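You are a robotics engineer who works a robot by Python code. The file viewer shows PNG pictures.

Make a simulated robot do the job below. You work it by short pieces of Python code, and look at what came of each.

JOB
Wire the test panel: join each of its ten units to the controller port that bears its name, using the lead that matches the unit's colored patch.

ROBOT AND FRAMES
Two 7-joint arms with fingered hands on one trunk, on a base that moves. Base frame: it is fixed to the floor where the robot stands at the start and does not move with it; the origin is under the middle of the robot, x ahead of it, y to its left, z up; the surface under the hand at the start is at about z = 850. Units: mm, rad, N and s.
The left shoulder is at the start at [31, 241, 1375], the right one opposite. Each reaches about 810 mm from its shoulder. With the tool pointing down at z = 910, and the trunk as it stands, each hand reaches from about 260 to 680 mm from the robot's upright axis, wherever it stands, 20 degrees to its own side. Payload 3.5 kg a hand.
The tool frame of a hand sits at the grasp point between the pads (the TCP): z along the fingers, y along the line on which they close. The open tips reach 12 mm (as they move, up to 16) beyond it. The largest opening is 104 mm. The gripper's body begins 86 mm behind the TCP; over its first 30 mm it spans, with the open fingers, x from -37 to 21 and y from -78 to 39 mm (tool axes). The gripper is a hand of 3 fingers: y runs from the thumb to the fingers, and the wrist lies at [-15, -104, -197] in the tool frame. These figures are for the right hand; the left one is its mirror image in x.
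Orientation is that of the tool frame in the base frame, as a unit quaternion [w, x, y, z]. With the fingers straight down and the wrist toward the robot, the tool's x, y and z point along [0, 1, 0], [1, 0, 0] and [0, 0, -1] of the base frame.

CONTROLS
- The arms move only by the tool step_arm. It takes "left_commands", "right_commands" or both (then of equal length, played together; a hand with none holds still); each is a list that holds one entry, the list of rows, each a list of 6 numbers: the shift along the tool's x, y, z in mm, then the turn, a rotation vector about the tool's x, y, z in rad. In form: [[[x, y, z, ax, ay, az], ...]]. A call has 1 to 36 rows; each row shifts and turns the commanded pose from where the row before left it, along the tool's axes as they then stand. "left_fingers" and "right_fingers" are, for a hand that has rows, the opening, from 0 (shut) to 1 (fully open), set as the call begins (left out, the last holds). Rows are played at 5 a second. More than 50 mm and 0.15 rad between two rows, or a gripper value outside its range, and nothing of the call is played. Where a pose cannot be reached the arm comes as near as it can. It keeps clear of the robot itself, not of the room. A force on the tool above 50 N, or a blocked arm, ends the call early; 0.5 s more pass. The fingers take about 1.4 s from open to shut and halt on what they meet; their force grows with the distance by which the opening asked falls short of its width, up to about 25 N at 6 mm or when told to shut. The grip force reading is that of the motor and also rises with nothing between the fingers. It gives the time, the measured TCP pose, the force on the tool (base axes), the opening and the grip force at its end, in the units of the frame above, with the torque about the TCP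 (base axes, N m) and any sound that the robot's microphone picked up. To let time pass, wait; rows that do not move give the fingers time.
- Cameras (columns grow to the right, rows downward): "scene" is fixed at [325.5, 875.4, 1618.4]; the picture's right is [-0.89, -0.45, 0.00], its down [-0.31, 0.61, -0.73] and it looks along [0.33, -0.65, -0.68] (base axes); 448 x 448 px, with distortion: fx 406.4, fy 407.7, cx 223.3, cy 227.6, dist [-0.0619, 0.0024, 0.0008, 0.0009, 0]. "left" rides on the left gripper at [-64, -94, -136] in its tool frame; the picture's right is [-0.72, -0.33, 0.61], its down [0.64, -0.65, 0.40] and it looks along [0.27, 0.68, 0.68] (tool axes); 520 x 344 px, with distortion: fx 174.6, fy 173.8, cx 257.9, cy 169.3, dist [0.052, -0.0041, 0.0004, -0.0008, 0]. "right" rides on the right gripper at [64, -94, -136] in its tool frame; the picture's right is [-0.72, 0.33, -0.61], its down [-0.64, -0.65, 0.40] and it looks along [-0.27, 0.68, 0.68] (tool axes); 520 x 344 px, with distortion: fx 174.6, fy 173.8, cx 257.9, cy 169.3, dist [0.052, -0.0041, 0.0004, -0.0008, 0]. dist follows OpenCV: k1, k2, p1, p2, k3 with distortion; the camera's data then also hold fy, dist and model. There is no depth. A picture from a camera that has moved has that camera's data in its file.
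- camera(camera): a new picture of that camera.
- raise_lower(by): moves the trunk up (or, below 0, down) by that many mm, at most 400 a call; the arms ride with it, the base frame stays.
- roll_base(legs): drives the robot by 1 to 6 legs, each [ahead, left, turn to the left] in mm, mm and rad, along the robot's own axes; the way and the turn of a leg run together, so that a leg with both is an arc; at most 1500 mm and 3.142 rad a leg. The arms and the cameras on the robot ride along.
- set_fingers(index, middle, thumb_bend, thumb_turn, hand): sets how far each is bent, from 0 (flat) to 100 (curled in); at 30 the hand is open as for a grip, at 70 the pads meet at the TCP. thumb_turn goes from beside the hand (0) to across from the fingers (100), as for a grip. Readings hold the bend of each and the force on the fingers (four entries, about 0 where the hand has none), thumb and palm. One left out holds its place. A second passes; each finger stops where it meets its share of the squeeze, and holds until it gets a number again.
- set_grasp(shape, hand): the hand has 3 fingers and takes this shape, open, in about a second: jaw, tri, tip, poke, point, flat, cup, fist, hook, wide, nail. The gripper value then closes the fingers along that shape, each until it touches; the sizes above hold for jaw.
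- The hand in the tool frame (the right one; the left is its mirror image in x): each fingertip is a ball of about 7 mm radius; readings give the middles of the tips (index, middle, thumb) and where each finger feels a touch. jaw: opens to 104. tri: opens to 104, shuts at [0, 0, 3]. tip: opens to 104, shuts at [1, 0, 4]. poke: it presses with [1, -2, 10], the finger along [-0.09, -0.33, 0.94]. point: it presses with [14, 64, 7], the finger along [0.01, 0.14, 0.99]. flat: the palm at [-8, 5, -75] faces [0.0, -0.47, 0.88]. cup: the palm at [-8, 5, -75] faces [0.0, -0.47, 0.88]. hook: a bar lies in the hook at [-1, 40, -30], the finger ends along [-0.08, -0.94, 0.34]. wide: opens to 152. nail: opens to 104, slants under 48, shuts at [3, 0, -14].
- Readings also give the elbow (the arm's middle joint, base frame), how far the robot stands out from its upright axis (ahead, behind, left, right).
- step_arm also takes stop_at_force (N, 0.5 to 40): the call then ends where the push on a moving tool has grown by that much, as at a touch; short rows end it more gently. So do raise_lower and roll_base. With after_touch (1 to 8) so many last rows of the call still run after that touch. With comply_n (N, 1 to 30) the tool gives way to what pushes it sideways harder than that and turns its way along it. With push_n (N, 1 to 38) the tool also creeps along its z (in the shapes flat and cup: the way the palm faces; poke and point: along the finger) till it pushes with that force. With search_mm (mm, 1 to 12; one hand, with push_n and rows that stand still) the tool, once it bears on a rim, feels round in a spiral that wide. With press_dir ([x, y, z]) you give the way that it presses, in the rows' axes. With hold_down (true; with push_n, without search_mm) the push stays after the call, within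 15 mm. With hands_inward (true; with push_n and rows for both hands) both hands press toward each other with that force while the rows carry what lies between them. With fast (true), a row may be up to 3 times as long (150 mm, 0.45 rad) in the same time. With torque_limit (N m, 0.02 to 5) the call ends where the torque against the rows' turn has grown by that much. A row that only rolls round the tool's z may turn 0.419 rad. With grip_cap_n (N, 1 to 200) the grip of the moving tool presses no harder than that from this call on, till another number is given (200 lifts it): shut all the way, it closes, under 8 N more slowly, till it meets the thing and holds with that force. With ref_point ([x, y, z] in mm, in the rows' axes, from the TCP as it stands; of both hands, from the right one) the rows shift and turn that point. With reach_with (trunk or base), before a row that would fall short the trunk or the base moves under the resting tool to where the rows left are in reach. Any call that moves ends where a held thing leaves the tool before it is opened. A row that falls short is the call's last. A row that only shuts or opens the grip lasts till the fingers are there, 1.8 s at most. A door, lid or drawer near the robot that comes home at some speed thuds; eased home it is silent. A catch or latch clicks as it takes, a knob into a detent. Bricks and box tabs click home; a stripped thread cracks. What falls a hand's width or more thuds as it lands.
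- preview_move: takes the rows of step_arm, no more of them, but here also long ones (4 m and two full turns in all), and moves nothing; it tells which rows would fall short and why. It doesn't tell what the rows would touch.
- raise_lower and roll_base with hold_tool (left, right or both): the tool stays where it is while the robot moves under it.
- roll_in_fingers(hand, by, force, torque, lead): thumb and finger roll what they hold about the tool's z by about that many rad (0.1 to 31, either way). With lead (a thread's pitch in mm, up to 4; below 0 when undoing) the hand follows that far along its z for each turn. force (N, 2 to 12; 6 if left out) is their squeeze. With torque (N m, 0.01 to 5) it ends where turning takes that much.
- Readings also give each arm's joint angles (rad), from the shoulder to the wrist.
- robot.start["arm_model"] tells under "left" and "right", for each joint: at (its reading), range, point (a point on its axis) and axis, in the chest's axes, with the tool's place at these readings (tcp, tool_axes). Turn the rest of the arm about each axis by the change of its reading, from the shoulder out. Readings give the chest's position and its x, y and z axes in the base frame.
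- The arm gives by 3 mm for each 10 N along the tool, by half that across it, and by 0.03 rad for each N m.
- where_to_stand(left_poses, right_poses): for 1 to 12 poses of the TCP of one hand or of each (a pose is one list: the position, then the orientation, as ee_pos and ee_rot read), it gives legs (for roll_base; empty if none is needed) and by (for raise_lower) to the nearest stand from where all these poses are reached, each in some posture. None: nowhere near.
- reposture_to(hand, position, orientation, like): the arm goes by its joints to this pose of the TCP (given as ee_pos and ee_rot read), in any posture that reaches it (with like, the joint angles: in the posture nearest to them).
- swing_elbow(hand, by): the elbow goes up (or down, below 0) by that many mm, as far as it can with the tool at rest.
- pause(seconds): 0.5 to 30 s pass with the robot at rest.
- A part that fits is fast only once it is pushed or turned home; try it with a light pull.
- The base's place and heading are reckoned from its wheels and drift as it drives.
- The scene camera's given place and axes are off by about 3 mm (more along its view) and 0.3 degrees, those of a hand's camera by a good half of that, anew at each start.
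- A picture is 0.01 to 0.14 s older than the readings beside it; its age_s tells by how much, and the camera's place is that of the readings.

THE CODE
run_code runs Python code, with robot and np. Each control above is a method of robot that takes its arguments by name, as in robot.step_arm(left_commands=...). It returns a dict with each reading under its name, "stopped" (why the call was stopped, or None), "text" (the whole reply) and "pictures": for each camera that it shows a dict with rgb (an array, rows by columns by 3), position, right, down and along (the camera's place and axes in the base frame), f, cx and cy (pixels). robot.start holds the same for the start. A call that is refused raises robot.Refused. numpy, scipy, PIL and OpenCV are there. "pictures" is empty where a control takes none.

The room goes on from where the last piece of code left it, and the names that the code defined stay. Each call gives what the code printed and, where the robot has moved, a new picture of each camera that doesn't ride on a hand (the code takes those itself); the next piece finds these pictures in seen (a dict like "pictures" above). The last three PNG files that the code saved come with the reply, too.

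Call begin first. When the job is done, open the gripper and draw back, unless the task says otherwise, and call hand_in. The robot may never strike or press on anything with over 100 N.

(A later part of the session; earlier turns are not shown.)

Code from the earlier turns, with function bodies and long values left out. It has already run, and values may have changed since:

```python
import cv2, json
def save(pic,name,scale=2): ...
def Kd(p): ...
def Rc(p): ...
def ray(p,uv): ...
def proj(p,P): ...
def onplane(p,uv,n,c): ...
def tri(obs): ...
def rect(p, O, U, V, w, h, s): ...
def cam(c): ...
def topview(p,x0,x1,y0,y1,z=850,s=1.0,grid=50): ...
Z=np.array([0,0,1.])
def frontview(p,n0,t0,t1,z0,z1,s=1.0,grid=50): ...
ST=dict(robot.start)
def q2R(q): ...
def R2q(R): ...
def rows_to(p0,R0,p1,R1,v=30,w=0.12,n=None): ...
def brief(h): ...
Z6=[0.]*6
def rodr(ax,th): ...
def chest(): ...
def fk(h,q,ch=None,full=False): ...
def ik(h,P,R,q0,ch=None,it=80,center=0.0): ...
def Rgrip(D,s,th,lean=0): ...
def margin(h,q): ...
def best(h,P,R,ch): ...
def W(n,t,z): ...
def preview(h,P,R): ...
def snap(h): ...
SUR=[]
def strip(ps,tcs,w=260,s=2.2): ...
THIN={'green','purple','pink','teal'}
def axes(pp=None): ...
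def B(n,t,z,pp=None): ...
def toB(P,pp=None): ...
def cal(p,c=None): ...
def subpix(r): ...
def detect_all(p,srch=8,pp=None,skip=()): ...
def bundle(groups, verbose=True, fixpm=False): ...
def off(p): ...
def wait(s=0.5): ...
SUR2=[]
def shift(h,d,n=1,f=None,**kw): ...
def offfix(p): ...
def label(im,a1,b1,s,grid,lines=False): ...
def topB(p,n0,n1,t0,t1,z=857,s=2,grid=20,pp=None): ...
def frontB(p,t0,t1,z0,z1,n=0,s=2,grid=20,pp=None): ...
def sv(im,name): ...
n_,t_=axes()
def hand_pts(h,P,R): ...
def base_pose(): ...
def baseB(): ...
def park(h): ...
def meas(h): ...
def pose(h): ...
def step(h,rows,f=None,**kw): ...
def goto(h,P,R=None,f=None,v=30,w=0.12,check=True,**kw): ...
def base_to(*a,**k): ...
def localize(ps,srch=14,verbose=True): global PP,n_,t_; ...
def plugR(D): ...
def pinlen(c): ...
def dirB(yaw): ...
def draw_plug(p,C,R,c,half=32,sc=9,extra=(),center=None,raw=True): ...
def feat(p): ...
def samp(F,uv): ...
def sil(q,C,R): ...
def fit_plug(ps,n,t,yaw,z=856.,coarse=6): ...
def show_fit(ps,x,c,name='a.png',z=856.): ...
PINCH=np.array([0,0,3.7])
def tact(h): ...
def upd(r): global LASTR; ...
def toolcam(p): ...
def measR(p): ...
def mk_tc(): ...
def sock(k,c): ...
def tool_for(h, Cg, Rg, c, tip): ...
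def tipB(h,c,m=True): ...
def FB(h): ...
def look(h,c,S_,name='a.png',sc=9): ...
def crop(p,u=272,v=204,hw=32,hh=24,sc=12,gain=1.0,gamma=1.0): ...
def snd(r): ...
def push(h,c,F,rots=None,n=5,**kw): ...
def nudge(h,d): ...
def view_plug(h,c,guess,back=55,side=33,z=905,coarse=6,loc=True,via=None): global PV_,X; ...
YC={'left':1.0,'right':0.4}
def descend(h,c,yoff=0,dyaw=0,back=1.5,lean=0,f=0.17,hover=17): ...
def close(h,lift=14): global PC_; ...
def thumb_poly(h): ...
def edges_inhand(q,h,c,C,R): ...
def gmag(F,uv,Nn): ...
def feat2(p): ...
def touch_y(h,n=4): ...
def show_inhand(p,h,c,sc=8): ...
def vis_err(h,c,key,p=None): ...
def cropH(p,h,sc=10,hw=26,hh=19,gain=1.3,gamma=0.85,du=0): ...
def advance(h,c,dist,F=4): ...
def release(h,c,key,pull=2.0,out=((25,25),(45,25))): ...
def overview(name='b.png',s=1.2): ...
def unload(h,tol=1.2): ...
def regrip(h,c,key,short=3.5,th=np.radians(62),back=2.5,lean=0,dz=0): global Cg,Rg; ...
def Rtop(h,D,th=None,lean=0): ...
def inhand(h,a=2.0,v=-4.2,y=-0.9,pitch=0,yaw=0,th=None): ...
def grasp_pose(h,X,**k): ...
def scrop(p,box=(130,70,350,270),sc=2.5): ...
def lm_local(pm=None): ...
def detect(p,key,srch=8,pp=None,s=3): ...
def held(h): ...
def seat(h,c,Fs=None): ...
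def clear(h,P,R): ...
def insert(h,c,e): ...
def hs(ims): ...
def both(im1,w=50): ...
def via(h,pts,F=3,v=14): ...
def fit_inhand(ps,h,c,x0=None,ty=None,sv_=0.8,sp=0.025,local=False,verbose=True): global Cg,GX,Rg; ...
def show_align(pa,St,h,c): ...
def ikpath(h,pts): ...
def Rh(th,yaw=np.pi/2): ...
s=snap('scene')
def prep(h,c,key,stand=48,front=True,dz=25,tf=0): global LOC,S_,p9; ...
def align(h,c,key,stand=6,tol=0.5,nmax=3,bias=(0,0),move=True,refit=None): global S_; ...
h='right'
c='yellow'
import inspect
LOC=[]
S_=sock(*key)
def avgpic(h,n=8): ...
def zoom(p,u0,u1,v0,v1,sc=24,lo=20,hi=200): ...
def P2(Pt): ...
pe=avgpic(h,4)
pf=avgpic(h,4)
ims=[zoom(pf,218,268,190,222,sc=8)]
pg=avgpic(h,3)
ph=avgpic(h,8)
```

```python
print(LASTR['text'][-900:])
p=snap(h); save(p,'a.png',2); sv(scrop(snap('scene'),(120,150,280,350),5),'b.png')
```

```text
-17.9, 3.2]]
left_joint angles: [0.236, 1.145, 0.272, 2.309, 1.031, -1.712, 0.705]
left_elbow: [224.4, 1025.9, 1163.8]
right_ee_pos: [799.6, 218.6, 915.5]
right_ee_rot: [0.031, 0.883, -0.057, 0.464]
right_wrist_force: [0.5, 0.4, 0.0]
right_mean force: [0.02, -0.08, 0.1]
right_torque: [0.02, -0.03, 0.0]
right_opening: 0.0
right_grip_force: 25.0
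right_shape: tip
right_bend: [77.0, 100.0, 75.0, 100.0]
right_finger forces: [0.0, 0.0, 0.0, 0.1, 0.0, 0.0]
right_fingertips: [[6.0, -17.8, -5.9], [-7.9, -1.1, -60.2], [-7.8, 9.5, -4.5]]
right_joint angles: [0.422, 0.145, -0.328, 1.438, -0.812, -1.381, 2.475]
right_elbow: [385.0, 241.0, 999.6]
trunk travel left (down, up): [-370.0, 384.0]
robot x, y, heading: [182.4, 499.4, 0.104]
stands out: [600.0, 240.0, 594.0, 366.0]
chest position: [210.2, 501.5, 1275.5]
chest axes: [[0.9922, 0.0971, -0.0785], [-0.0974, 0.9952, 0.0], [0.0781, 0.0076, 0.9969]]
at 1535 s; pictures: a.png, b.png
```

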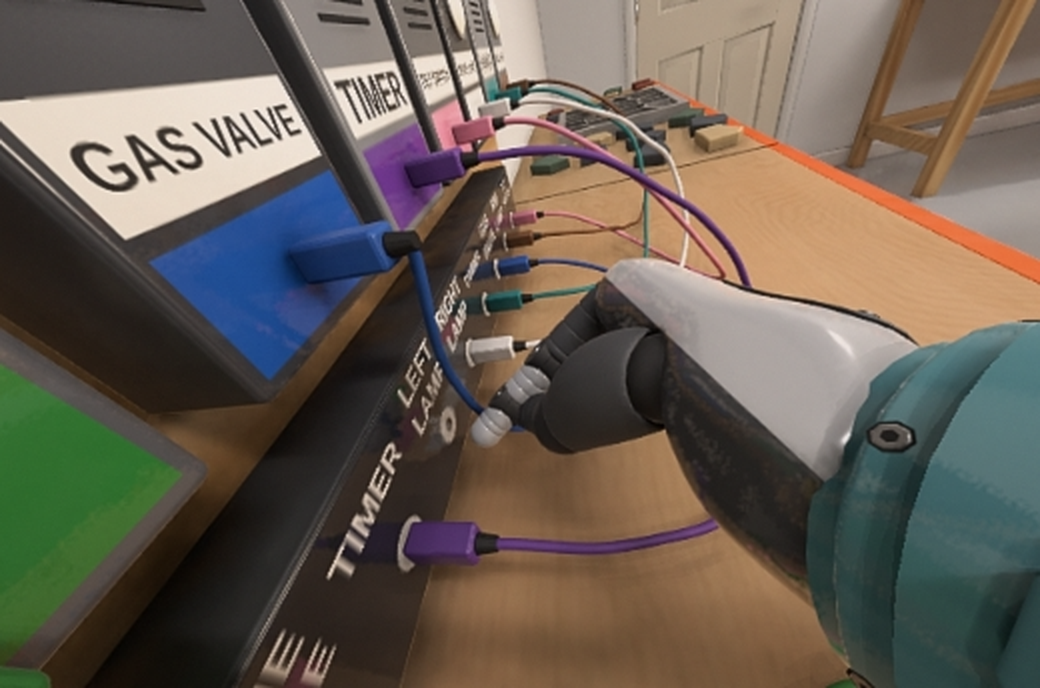

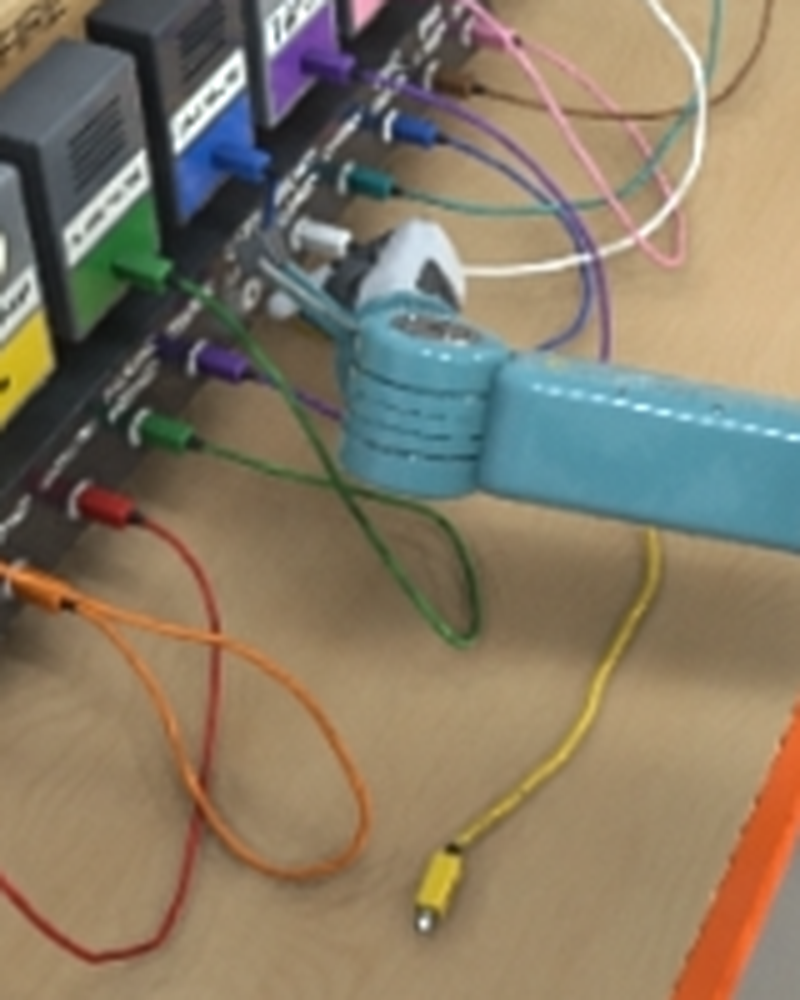

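```python
r=shift(h,-n_*15+Z*8,n=4,stop_at_force=4); step(h,[Z6]*4,f=0.17); tact(h); p1=snap(h)
r=goto(h,B(-100,55,965),None,v=10,stop_at_force=4); p2=snap(h); print(FB(h)); tact(h)
r=goto(h,B(-170,60,1060),Rtop(h,n_),v=14,stop_at_force=4); p3=snap(h); print(FB(h)); tact(h)
sv(np.vstack([p1['rgb'],p2['rgb']]),'c.png'); save(p3,'a.png',2); sv(scrop(snap('scene'),(120,150,280,350),5),'b.png')
```

```text
tips [1.0, 15.8, 4.0] [-0.3, -16.9, 3.2] ff [0.1, 0.0, 0.1, 0.0, 0.0, 0.1] touch None
[ 0.9  0.1 -1.1]
 tips [1.0, 15.8, 4.0] [-0.3, -16.9, 3.2] ff [0.0, 0.1, 0.0, 0.0, 0.0, 0.0] touch None
[ 0.2  0.7 -0.8]
 tips [1.0, 15.8, 4.0] [-0.3, -16.9, 3.2] ff [0.0, 0.0, 0.0, 0.0, 0.1, 0.0] touch None
at 1549 s; pictures: scene, c.png, a.png, b.png
```

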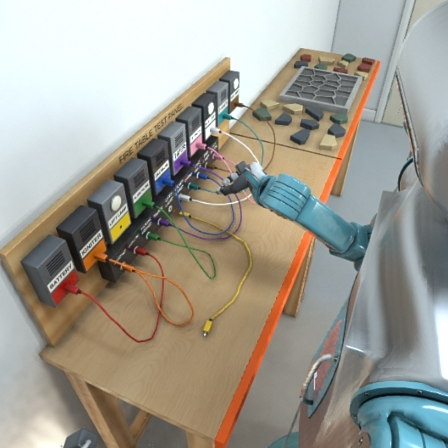

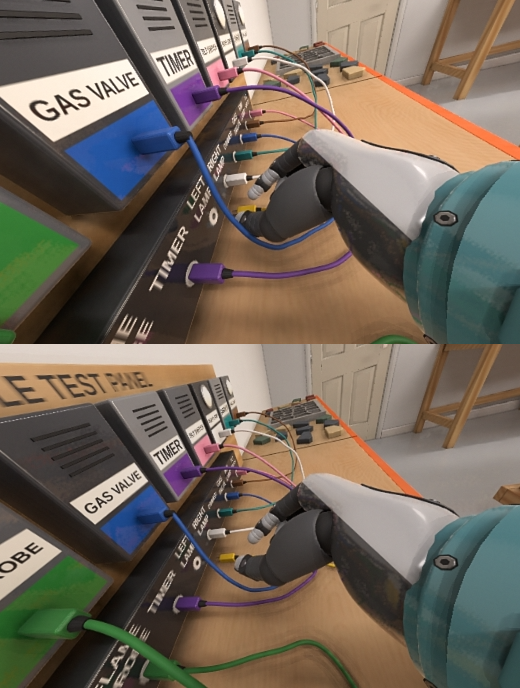

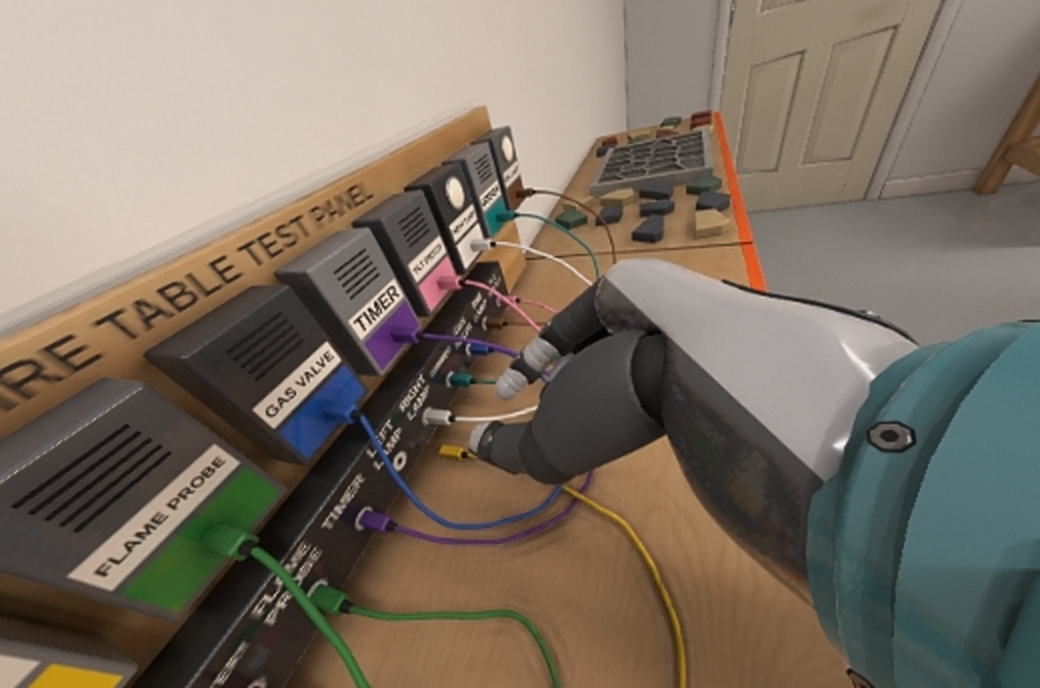

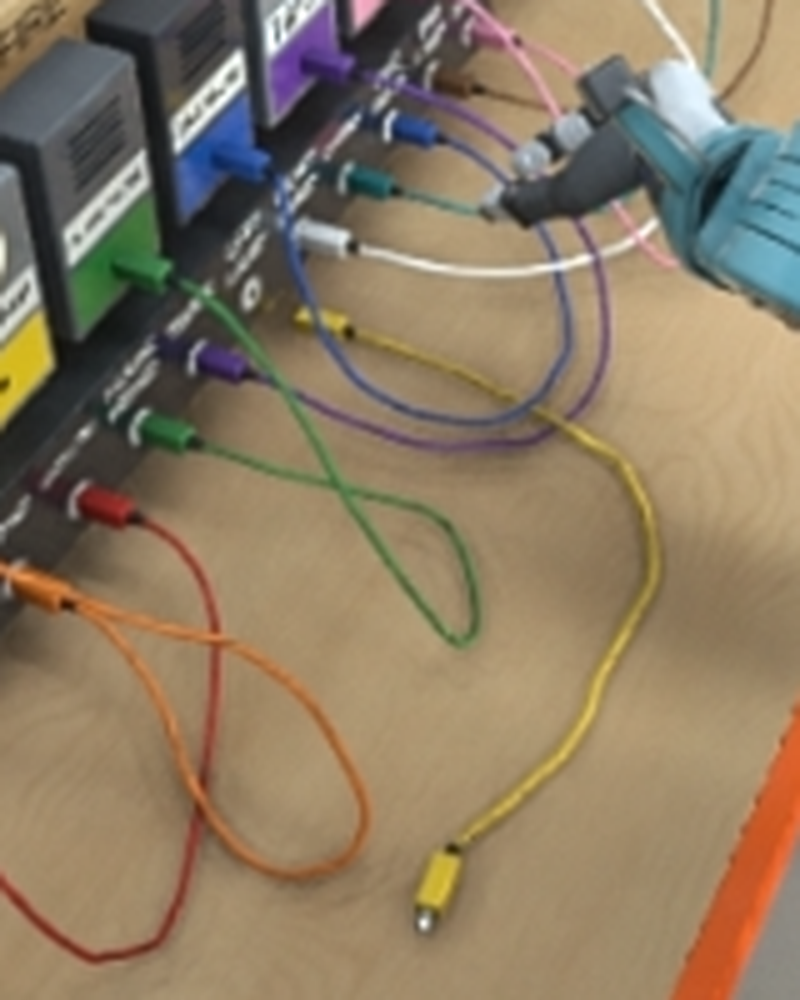

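```python
import os
found=[]
def isp(v): return isinstance(v,dict) and 'rgb' in v and 'position' in v
for k,v in list(globals().items()):
    if isp(v): found.append((k,v))
    elif isinstance(v,(list,tuple)):
        for i,w in enumerate(v):
            if isp(w): found.append((f'{k}[{i}]',w))
    elif isinstance(v,dict):
        for i,w in v.items():
            if isp(w): found.append((f'{k}[{i}]',w))
print(len(found))
for k,v in found: print(k,v['rgb'].shape[:2],np.round(toB(np.array(v['position']))),np.round(v['along'],2))
print(sorted(os.listdir('.'))[:100])
```

```text
69
seen[scene] (448, 448) [-437.  724. 1618.] [ 0.33 -0.65 -0.68]
p (344, 520) [ -81.  134. 1045.] [ 0.31 -0.73 -0.6 ]
S0 (448, 448) [-437.  725. 1618.] [ 0.33 -0.65 -0.68]
L0 (344, 520) [-557.   32. 1343.] [ 0.68  0.27 -0.68]
S (448, 448) [-437.  725. 1618.] [ 0.33 -0.65 -0.68]
R_ (344, 520) [-329. -201. 1273.] [ 0.69 -0.24 -0.68]
s (448, 448) [-437.  724. 1618.] [ 0.33 -0.65 -0.68]
SUR[0] (344, 520) [-259. -374. 1027.] [ 0.92 -0.23 -0.33]
SUR[1] (344, 520) [-248. -286. 1021.] [ 0.92 -0.23 -0.32]
SUR[2] (344, 520) [-245. -182. 1024.] [ 0.92 -0.23 -0.33]
SUR[3] (344, 520) [-240.  -87. 1023.] [ 0.92 -0.23 -0.32]
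SUR[4] (344, 520) [-238.   15. 1021.] [ 0.92 -0.23 -0.33]
SUR[5] (344, 520) [-329. -279. 1201.] [ 0.7  -0.24 -0.67]
SUR[6] (344, 520) [-220.  346. 1024.] [ 0.89  0.3  -0.33]
SUR[7] (344, 520) [-219.  260. 1024.] [ 0.89  0.31 -0.33]
SUR[8] (344, 520) [-226.  165. 1020.] [ 0.9   0.31 -0.32]
SUR[9] (344, 520) [-238.   68. 1023.] [ 0.9   0.31 -0.32]
SUR[10] (344, 520) [-240.  -30. 1020.] [ 0.9   0.31 -0.32]
SUR[11] (344, 520) [-294.  254. 1217.] [ 0.67  0.29 -0.68]
SUR2[0] (344, 520) [-229.  258. 1023.] [ 0.89  0.31 -0.32]
SUR2[1] (344, 520) [-231.  162. 1024.] [ 0.89  0.31 -0.32]
SUR2[2] (344, 520) [-234.   58. 1025.] [ 0.89  0.31 -0.33]
SUR2[3] (344, 520) [-230.  159. 1023.] [ 0.89  0.31 -0.33]
SUR2[4] (344, 520) [-228.  258. 1023.] [ 0.89  0.31 -0.33]
ref (344, 520) [-228.  256. 1021.] [ 0.89  0.31 -0.33]
A1 (344, 520) [-304. -179. 1032.] [ 0.7  -0.23 -0.68]
A2 (344, 520) [-248. -179.  935.] [ 0.97 -0.22 -0.08]
p1 (344, 520) [ -98.  136. 1054.] [ 0.31 -0.73 -0.6 ]
p2 (344, 520) [-152.  164. 1094.] [ 0.31 -0.73 -0.6 ]
p3 (344, 520) [-243.  154. 1191.] [ 0.47 -0.64 -0.61]
ps[0] (344, 520) [-217. -128. 1196.] [ 0.75 -0.14 -0.65]
ps[1] (344, 520) [-137.  -59. 1154.] [ 0.51 -0.6  -0.62]
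p4 (344, 520) [-159. -160. 1002.] [ 0.72 -0.15 -0.67]
p5 (344, 520) [-159. -160. 1002.] [ 0.72 -0.15 -0.67]
p6 (344, 520) [-162. -159. 1014.] [ 0.73 -0.15 -0.67]
p7 (344, 520) [-161. -159. 1014.] [ 0.73 -0.15 -0.67]
p8 (344, 520) [-186. -158. 1044.] [ 0.72 -0.15 -0.67]
p9 (344, 520) [ -99.  124. 1047.] [ 0.43 -0.66 -0.61]
p10 (344, 520) [ -99.  124. 1047.] [ 0.43 -0.66 -0.61]
p11 (344, 520) [ -91. -141. 1057.] [ 0.25  0.7  -0.67]
p12 (344, 520) [ -88. -142. 1058.] [ 0.25  0.7  -0.67]
p13 (344, 520) [ -79. -148. 1058.] [ 0.19  0.72 -0.67]
p14 (344, 520) [ -74. -148. 1057.] [ 0.19  0.72 -0.67]
p15 (344, 520) [ -75. -150. 1057.] [ 0.19  0.72 -0.67]
p16 (344, 520) [-145. -146. 1106.] [ 0.19  0.72 -0.67]
q1 (344, 520) [-310.  291. 1257.] [ 0.66  0.33 -0.68]
sc_ (448, 448) [-437.  725. 1618.] [ 0.33 -0.65 -0.68]
PV_ (344, 520) [-303.  298. 1036.] [ 0.48  0.63 -0.61]
PC_ (344, 520) [-288.  360.  991.] [ 0.47  0.64 -0.61]
pa (344, 520) [ -92.  130. 1045.] [ 0.37 -0.7  -0.61]
pb (344, 520) [ -84.  131. 1044.] [ 0.37 -0.7  -0.61]
pc (344, 520) [ -82.  129. 1044.] [ 0.37 -0.7  -0.61]
pl (344, 520) [-322.  311. 1199.] [ 0.67  0.23 -0.71]
s1 (448, 448) [-437.  724. 1618.] [ 0.33 -0.65 -0.68]
s2 (448, 448) [-437.  724. 1618.] [ 0.33 -0.65 -0.68]
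s3 (448, 448) [-437.  724. 1618.] [ 0.33 -0.65 -0.68]
q (344, 520) [-792. -215. -137.] [-0.27  0.68  0.68]
LOC[0] (344, 520) [-254.  105. 1215.] [ 0.79 -0.08 -0.61]
LOC[1] (344, 520) [-168.  184. 1197.] [ 0.47 -0.64 -0.61]
LOC[2] (344, 520) [-160.  185. 1075.] [ 0.47 -0.64 -0.61]
LOC[3] (344, 520) [-141.  152. 1062.] [ 0.47 -0.64 -0.61]
LOC[4] (344, 520) [-139.  120. 1048.] [ 0.47 -0.64 -0.61]
s0 (448, 448) [-437.  724. 1618.] [ 0.33 -0.65 -0.68]
pav (344, 520) [ -86.  131. 1044.] [ 0.37 -0.7  -0.61]
pd (344, 520) [ -71.  136. 1045.] [ 0.31 -0.73 -0.6 ]
pe (344, 520) [ -73.  138. 1044.] [ 0.31 -0.73 -0.6 ]
pf (344, 520) [ -72.  135. 1045.] [ 0.31 -0.73 -0.6 ]
pg (344, 520) [ -74.  134. 1047.] [ 0.31 -0.73 -0.6 ]
ph (344, 520) [ -81.  134. 1045.] [ 0.31 -0.73 -0.6 ]
['.link', '.mark', '.new', '.shown', 'a.png', 'b.png', 'c.png', 'left.png', 'now.json', 'pics', 'printed.txt', 'right.png', 'scene.png', 't0.png', 't1.png', 't2.png']
at 1549 s; pictures: none, as the robot has not moved
```

```python
def zc(p,u,v,hw,hh,sc):
    M=np.array([[sc,0,(hw-u)*sc],[0,sc,(hh-v)*sc]],float)
    return cv2.warpAffine(p['rgb'].astype(np.uint8),M,(2*hw*sc,2*hh*sc),flags=cv2.INTER_CUBIC)
save(SUR[9],'a.png',2); save(SUR2[2],'b.png',2)
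sv(hs([zc(PC_,244,205,30,25,10),zc(LOC[4],244,205,30,25,10)]),'c.png')
```

```text
at 1549 s; pictures: a.png, b.png, c.png
```

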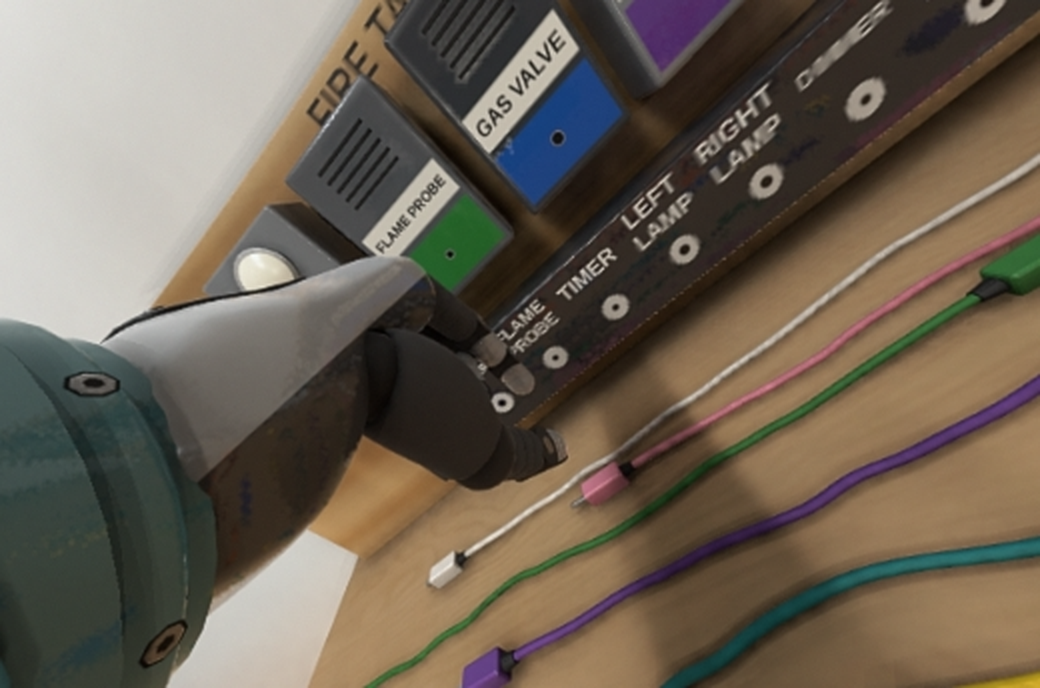

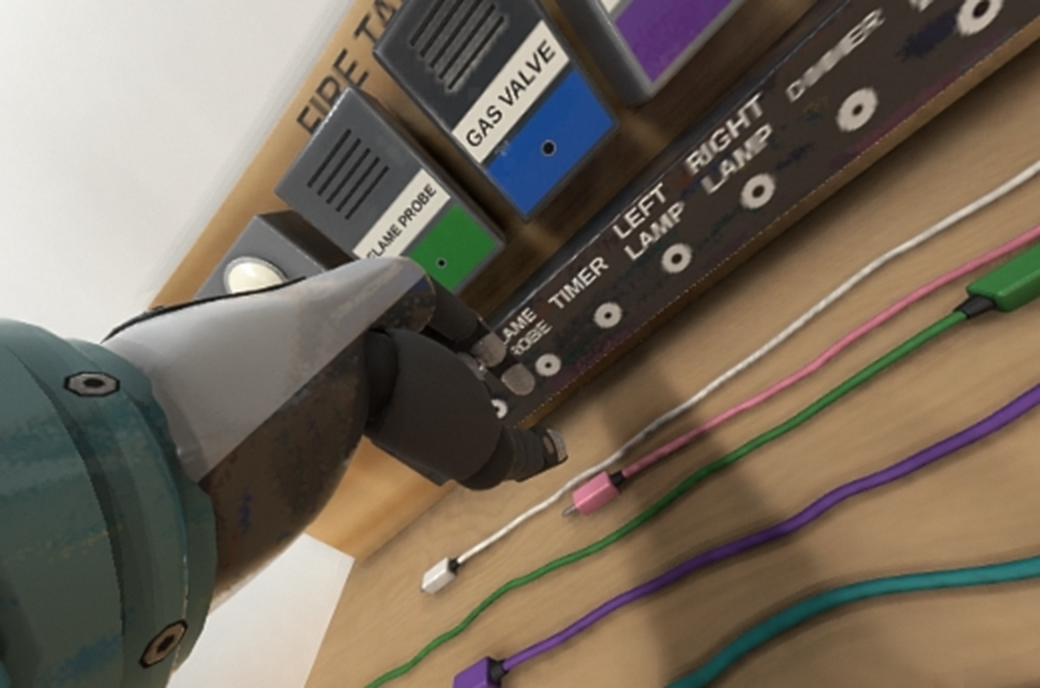

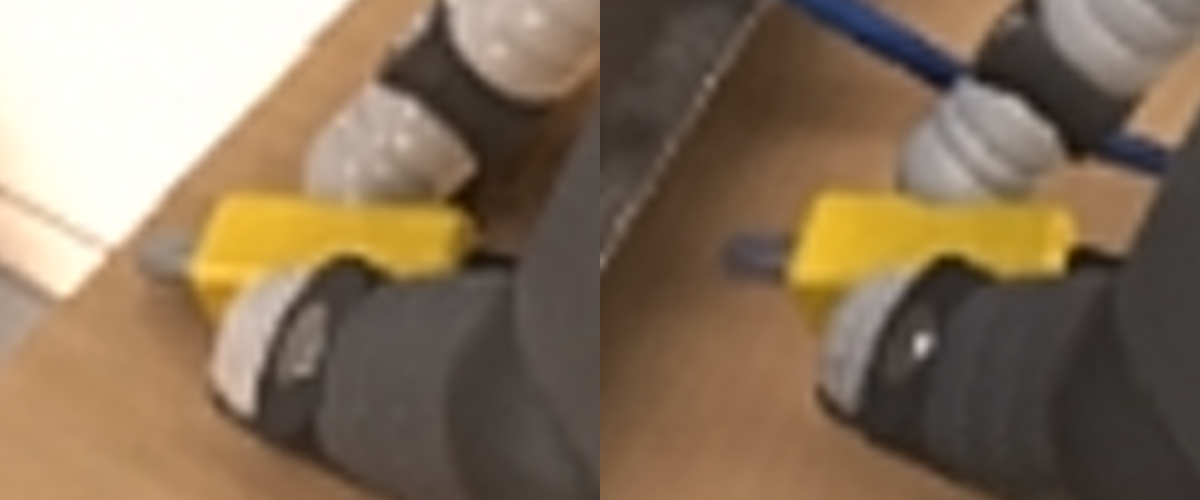

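```python
goto(h,B(-260,100,1120),Rh(55),v=25,stop_at_force=4)
r=base_to(500,-670)
s=snap('scene'); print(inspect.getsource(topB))
sv(topB(s,-340,20,-80,480,z=856,s=1.8,grid=20),'a.png')
```

```text
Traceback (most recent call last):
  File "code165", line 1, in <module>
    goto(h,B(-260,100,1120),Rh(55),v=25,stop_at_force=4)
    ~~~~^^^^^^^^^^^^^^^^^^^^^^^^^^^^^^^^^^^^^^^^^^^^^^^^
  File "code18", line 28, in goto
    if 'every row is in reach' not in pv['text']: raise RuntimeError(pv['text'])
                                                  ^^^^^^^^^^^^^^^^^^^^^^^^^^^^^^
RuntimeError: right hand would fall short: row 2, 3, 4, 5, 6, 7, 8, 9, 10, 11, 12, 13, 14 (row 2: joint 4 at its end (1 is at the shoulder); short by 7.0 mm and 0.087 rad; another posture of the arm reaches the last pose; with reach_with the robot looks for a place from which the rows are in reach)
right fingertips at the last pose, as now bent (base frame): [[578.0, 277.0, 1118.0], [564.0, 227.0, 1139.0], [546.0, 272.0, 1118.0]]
at 1549 s; pictures: scene
```

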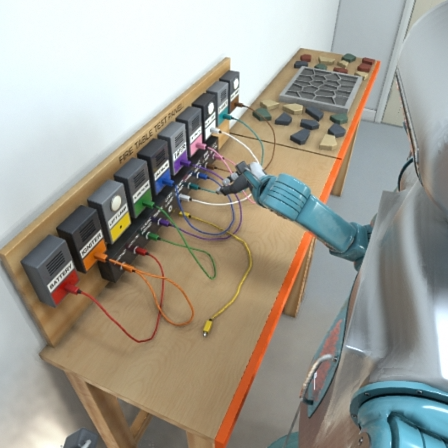

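```python
goto(h,B(-150,100,1120),Rh(55),v=25,stop_at_force=4)
r=base_to(500,-670)
s=snap('scene')
sv(topB(s,-340,20,-80,480,z=856,s=1.8,grid=20),'a.png')
```

```text
Traceback (most recent call last):
  File "code166", line 1, in <module>
    goto(h,B(-150,100,1120),Rh(55),v=25,stop_at_force=4)
    ~~~~^^^^^^^^^^^^^^^^^^^^^^^^^^^^^^^^^^^^^^^^^^^^^^^^
  File "code18", line 28, in goto
    if 'every row is in reach' not in pv['text']: raise RuntimeError(pv['text'])
                                                  ^^^^^^^^^^^^^^^^^^^^^^^^^^^^^^
RuntimeError: right hand would fall short: row 3, 4, 5 (row 3: joint 4 at its end (1 is at the shoulder); short by 4.0 mm and 0.052 rad; another posture of the arm reaches the last pose; with reach_with the robot looks for a place from which the rows are in reach)
right fingertips at the last pose, as now bent (base frame): [[688.0, 288.0, 1118.0], [674.0, 238.0, 1139.0], [655.0, 283.0, 1117.0]]
at 1549 s; pictures: scene
```

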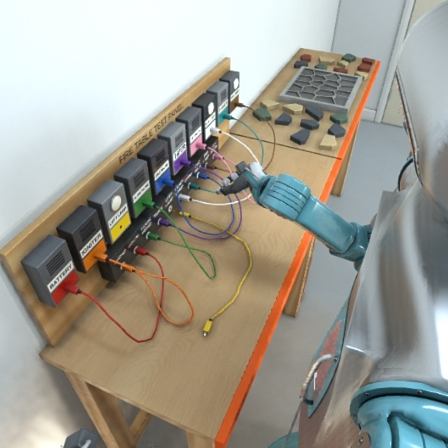

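```python
goto(h,B(-125,70,1100),None,v=20,stop_at_force=4)
goto(h,B(-135,100,1110),Rtop(h,dirB(0.85)),v=20,stop_at_force=4)
r=base_to(500,-670)
print(np.round(toB(pose(h)[0])))
s=snap('scene')
sv(topB(s,-340,20,-80,480,z=856,s=1.8,grid=20),'a.png')
```

```text
base [-6.68382e+02  5.00487e+02 -1.00000e-03] None
[-189.  232. 1109.]
at 1555 s; pictures: scene, a.png
```

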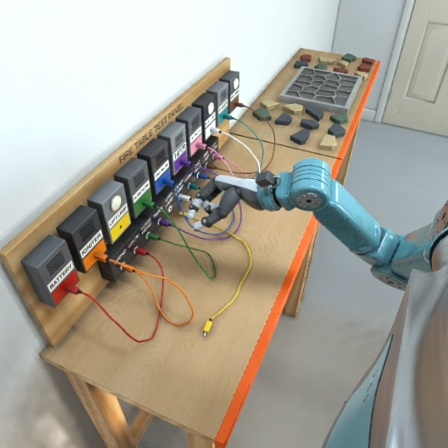

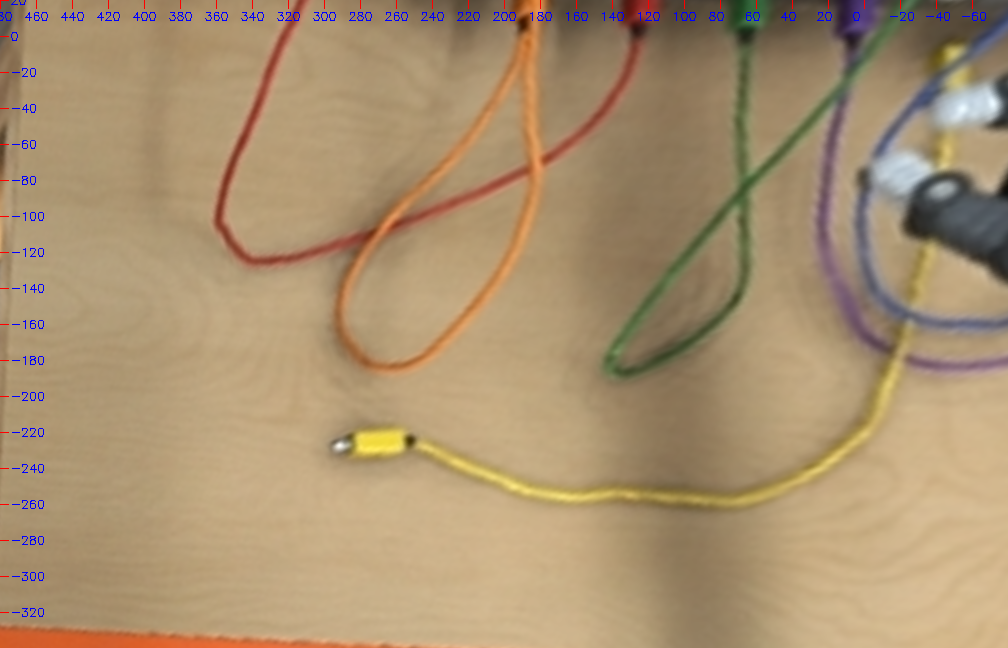

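```python
goto(h,B(-215,235,1000),Rh(55),f=0.17,v=20,stop_at_force=4); wait(); p=snap(h); localize([p],srch=22)
sv(topB(p,-300,-160,220,380,z=856,s=5,grid=10),'a.png'); save(p,'b.png',2)
```

```text
PP [8.323058e+02 1.947212e+02 9.940000e-02] change [ 1.2424e+00 -2.2566e+00  1.6000e-03] n det [7] cost 1.2
at 1561 s; pictures: scene, a.png, b.png
```

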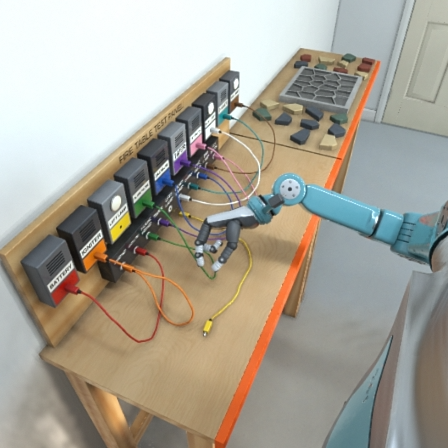

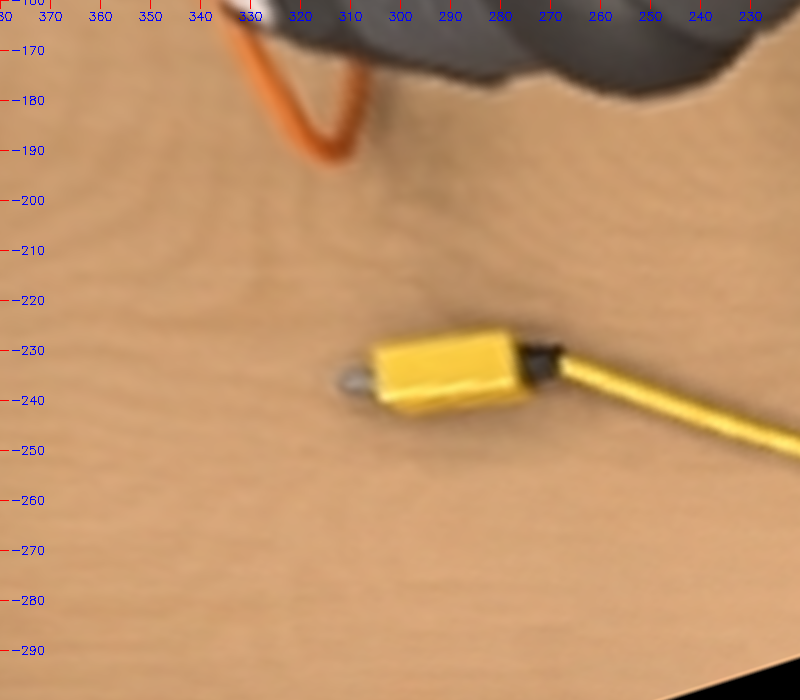

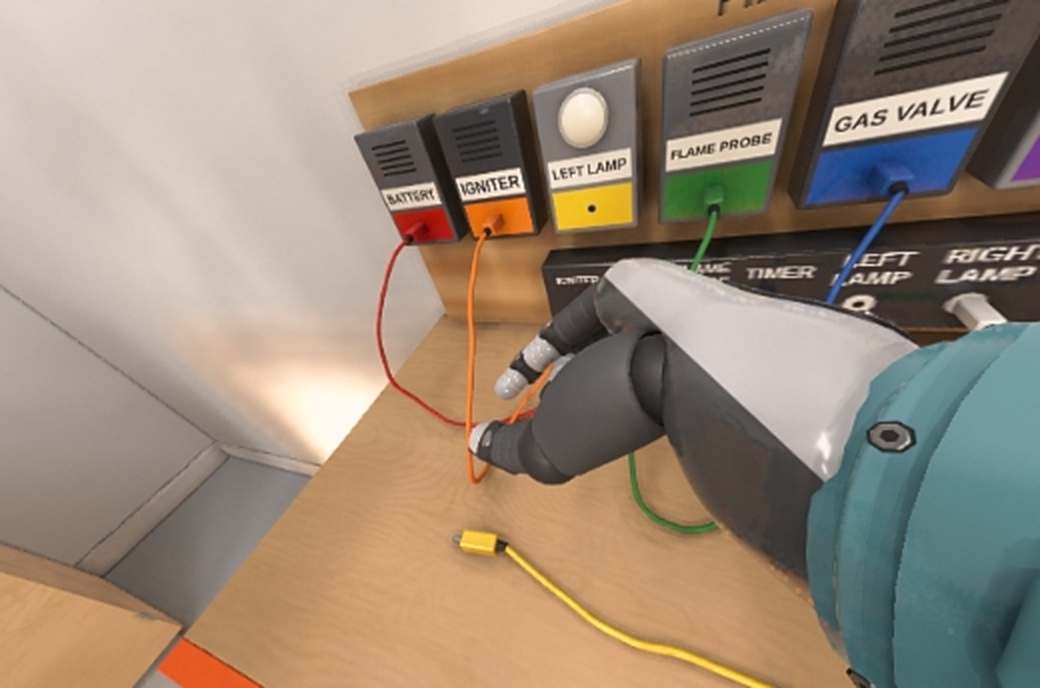

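```python
im=view_plug(h,c,(-235.5,288,1.695),back=58,side=24,z=915,loc=False)
sv(both(im),'a.png')
```

```text
yellow plug [-232.696  290.981    1.805] score 0.352
at 1562 s; pictures: scene, a.png
```

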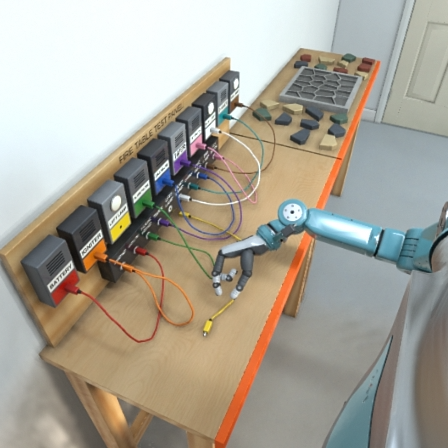

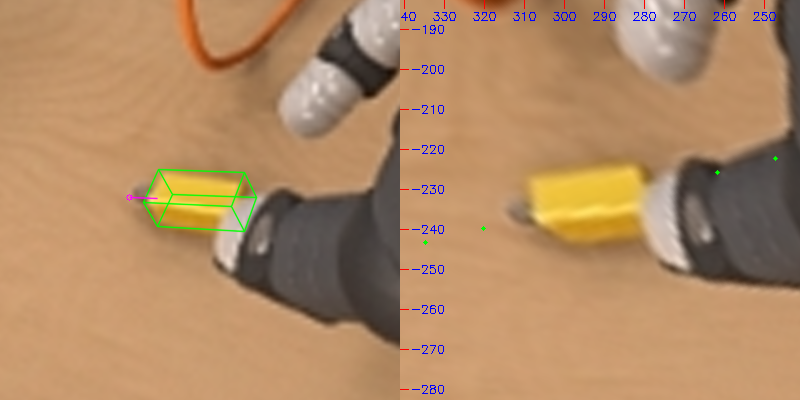

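```python
im=view_plug(h,c,(-233,290.5,1.69),back=72,side=30,z=915,loc=False)
sv(both(im),'a.png')
print(YC,PINCH)
```

```text
yellow plug [-233.987  290.795    1.658] score 0.45
{'left': 1.0, 'right': 0.4} [0.  0.  3.7]
at 1563 s; pictures: scene, a.png
```

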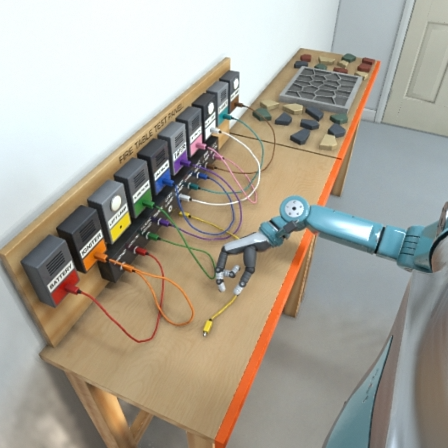

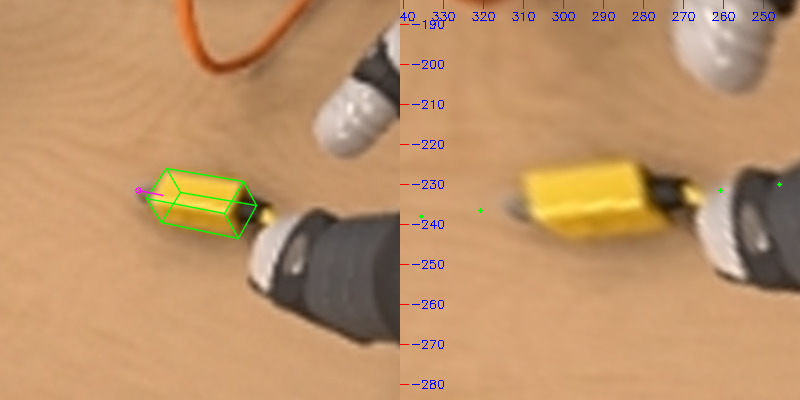

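```python
X=np.array([-233.8,290.8,1.68])
im=descend(h,c,back=2.5); sv(im,'a.png'); PD_=snap(h); print(FB(h))
```

```text
down at [-231.7  284.3  859.5] aim [-232.8  285.3  860.9] True
 tips [1.0, 15.8, 4.0] [1.3, -18.2, 3.1] ff [0.0, 0.0, 0.1, 0.0, 1.2, 0.0] touch [None, None, [-5.0, -17.9, 12.2]]
[0.2 0.5 0.9]
at 1567 s; pictures: scene, a.png
```

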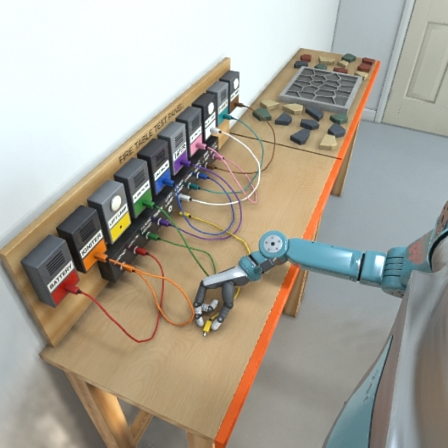

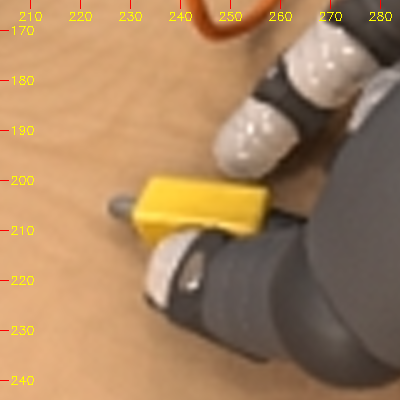

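```python
shift(h,Z*6,n=2)
im0=descend(h,c,back=0.8,hover=8); PD_=snap(h)
im=close(h); print('held',held(h)); sv(hs([im0,im]),'a.png')
PL_=avgpic(h,4)
sv(hs([zc(PC_,244,205,30,25,10),zc(PL_,244,205,30,25,10)]),'c.png')
```

```text
down at [-233.9  288.2  860.8] aim [-233.   287.   860.9] True
 tips [1.7, 15.4, 3.4] [0.7, -17.3, 2.9] ff [0.0, 0.0, 0.0, 0.0, 2.4, 0.0] touch [None, None, [-5.2, -19.4, 12.8]]
open 9.6
 tips [1.0, 11.2, 3.7] [0.8, -10.6, 2.7] ff [8.9, 0.0, 0.0, 0.0, 9.8, 0.1] touch [[1.3, 5.4, 3.9], None, [0.7, -6.6, 4.6]]
 tips [1.0, 11.2, 3.7] [-0.2, -11.2, 2.8] ff [9.1, 0.1, 0.0, 0.0, 9.0, 0.0] touch [[0.8, 6.1, 4.1], None, [0.8, -6.4, 2.8]]
open 9.2 F [-0.7  0.4 -1.1]
held True
at 1575 s; pictures: scene, a.png, c.png
```

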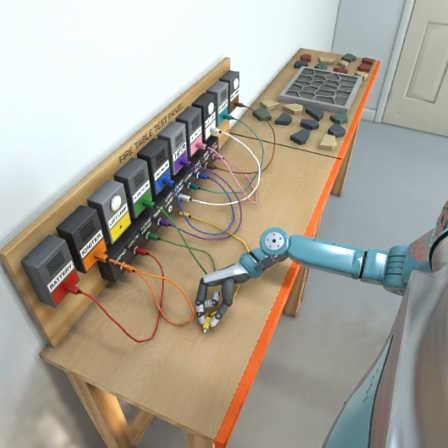

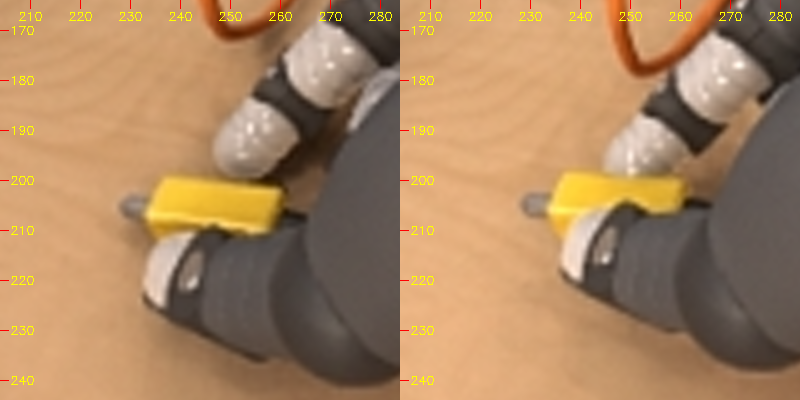

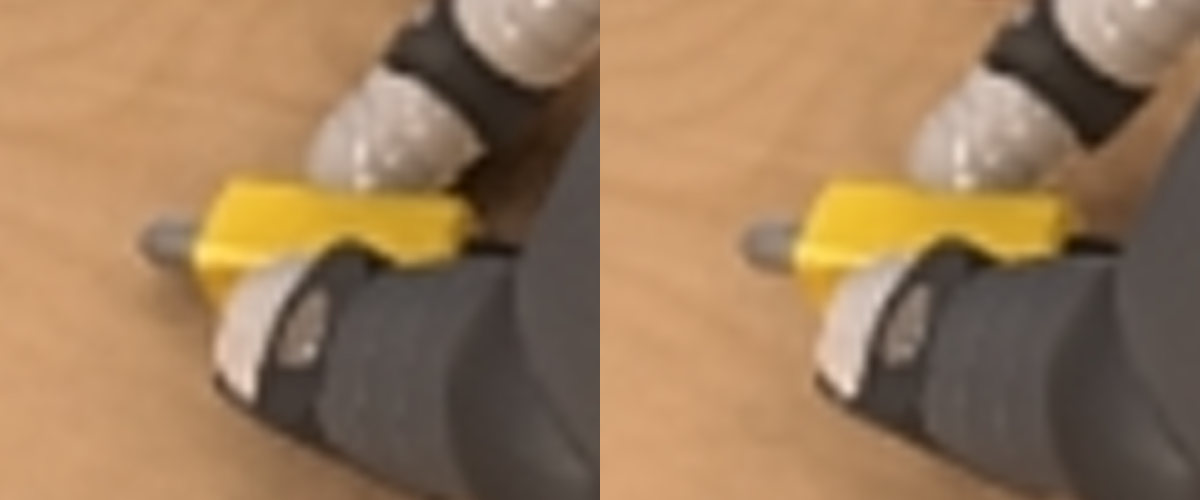

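```python
ok=via(h,[(B(-270,280,920),None),(B(-340,290,960),Rh(55))],v=12); print(ok,FB(h))
r=base_to(400,-735,stop_at_force=4); print(np.round(toB(pose(h)[0])),FB(h),held(h))
s=snap('scene'); sv(scrop(s,(140,170,300,370),5),'b.png')
```

```text
True [ 0.6 -1.2 -0.4]
base [-7.36566e+02  4.03699e+02 -6.00000e-03] None
[-408.  187.  961.] [-0.3 -0.3 -1. ] True
at 1585 s; pictures: scene, b.png
```

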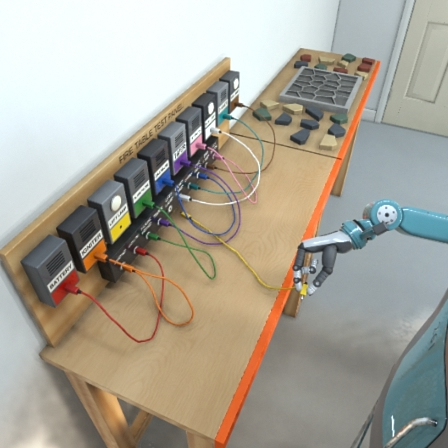

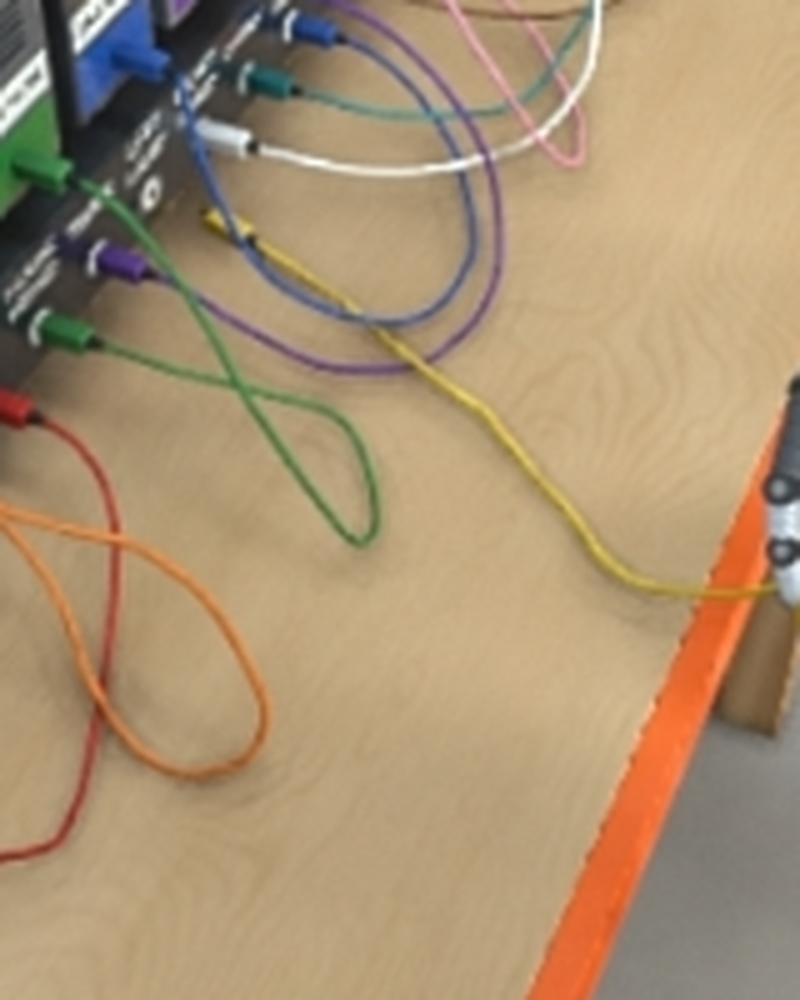

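```python
ims=[]
for P in (B(-430,270,1000),B(-435,330,1040),B(-430,380,1080)):
    ok=via(h,[(P,None)],F=2.5,v=8); print(ok,np.round(toB(pose(h)[0])),FB(h),held(h),snd(LASTR))
    ims.append(scrop(snap('scene'),(165,175,265,295),4))
    if not ok: break
sv(hs(ims),'b.png')
```

```text
True [-430.  271. 1000.] [-0.5 -0.4  0.1] True []
Traceback (most recent call last):
  File "code174", line 3, in <module>
    ok=via(h,[(P,None)],F=2.5,v=8); print(ok,np.round(toB(pose(h)[0])),FB(h),held(h),snd(LASTR))
  File "code94", line 5, in via
    r=goto(h,P,R,v=v,w=0.08,stop_at_force=F)
  File "code18", line 28, in goto
    if 'every row is in reach' not in pv['text']: raise RuntimeError(pv['text'])
                                                  ^^^^^^^^^^^^^^^^^^^^^^^^^^^^^^
RuntimeError: right hand would fall short: row 2, 3, 4, 5, 6, 7, 8, 9 (row 2: joint 4 at its end (1 is at the shoulder); short by 9.0 mm and 0.0 rad; the last pose is in reach with the trunk moved by 50.0 mm; with reach_with the robot looks for a place from which the rows are in reach)
right fingertips at the last pose, as now bent (base frame): [[376.0, 484.0, 1038.0], [369.0, 427.0, 1066.0], [355.0, 481.0, 1039.0]]
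at 1590 s; pictures: scene
```

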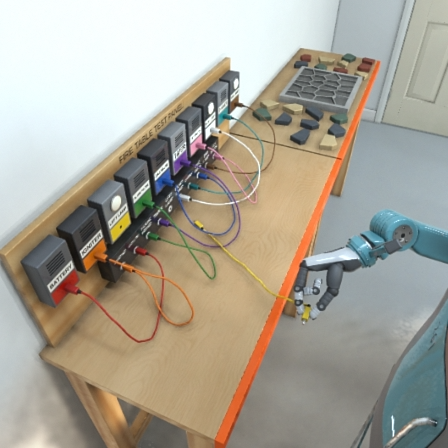

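```python
save(snap('left'),'a.png',2); save(snap('right'),'c.png',2); sv(scrop(snap('scene'),(165,175,265,295),6),'b.png')
print(ST['stands out'])
```

```text
[440.0, 240.0, 595.0, 461.0]
at 1590 s; pictures: a.png, c.png, b.png
```

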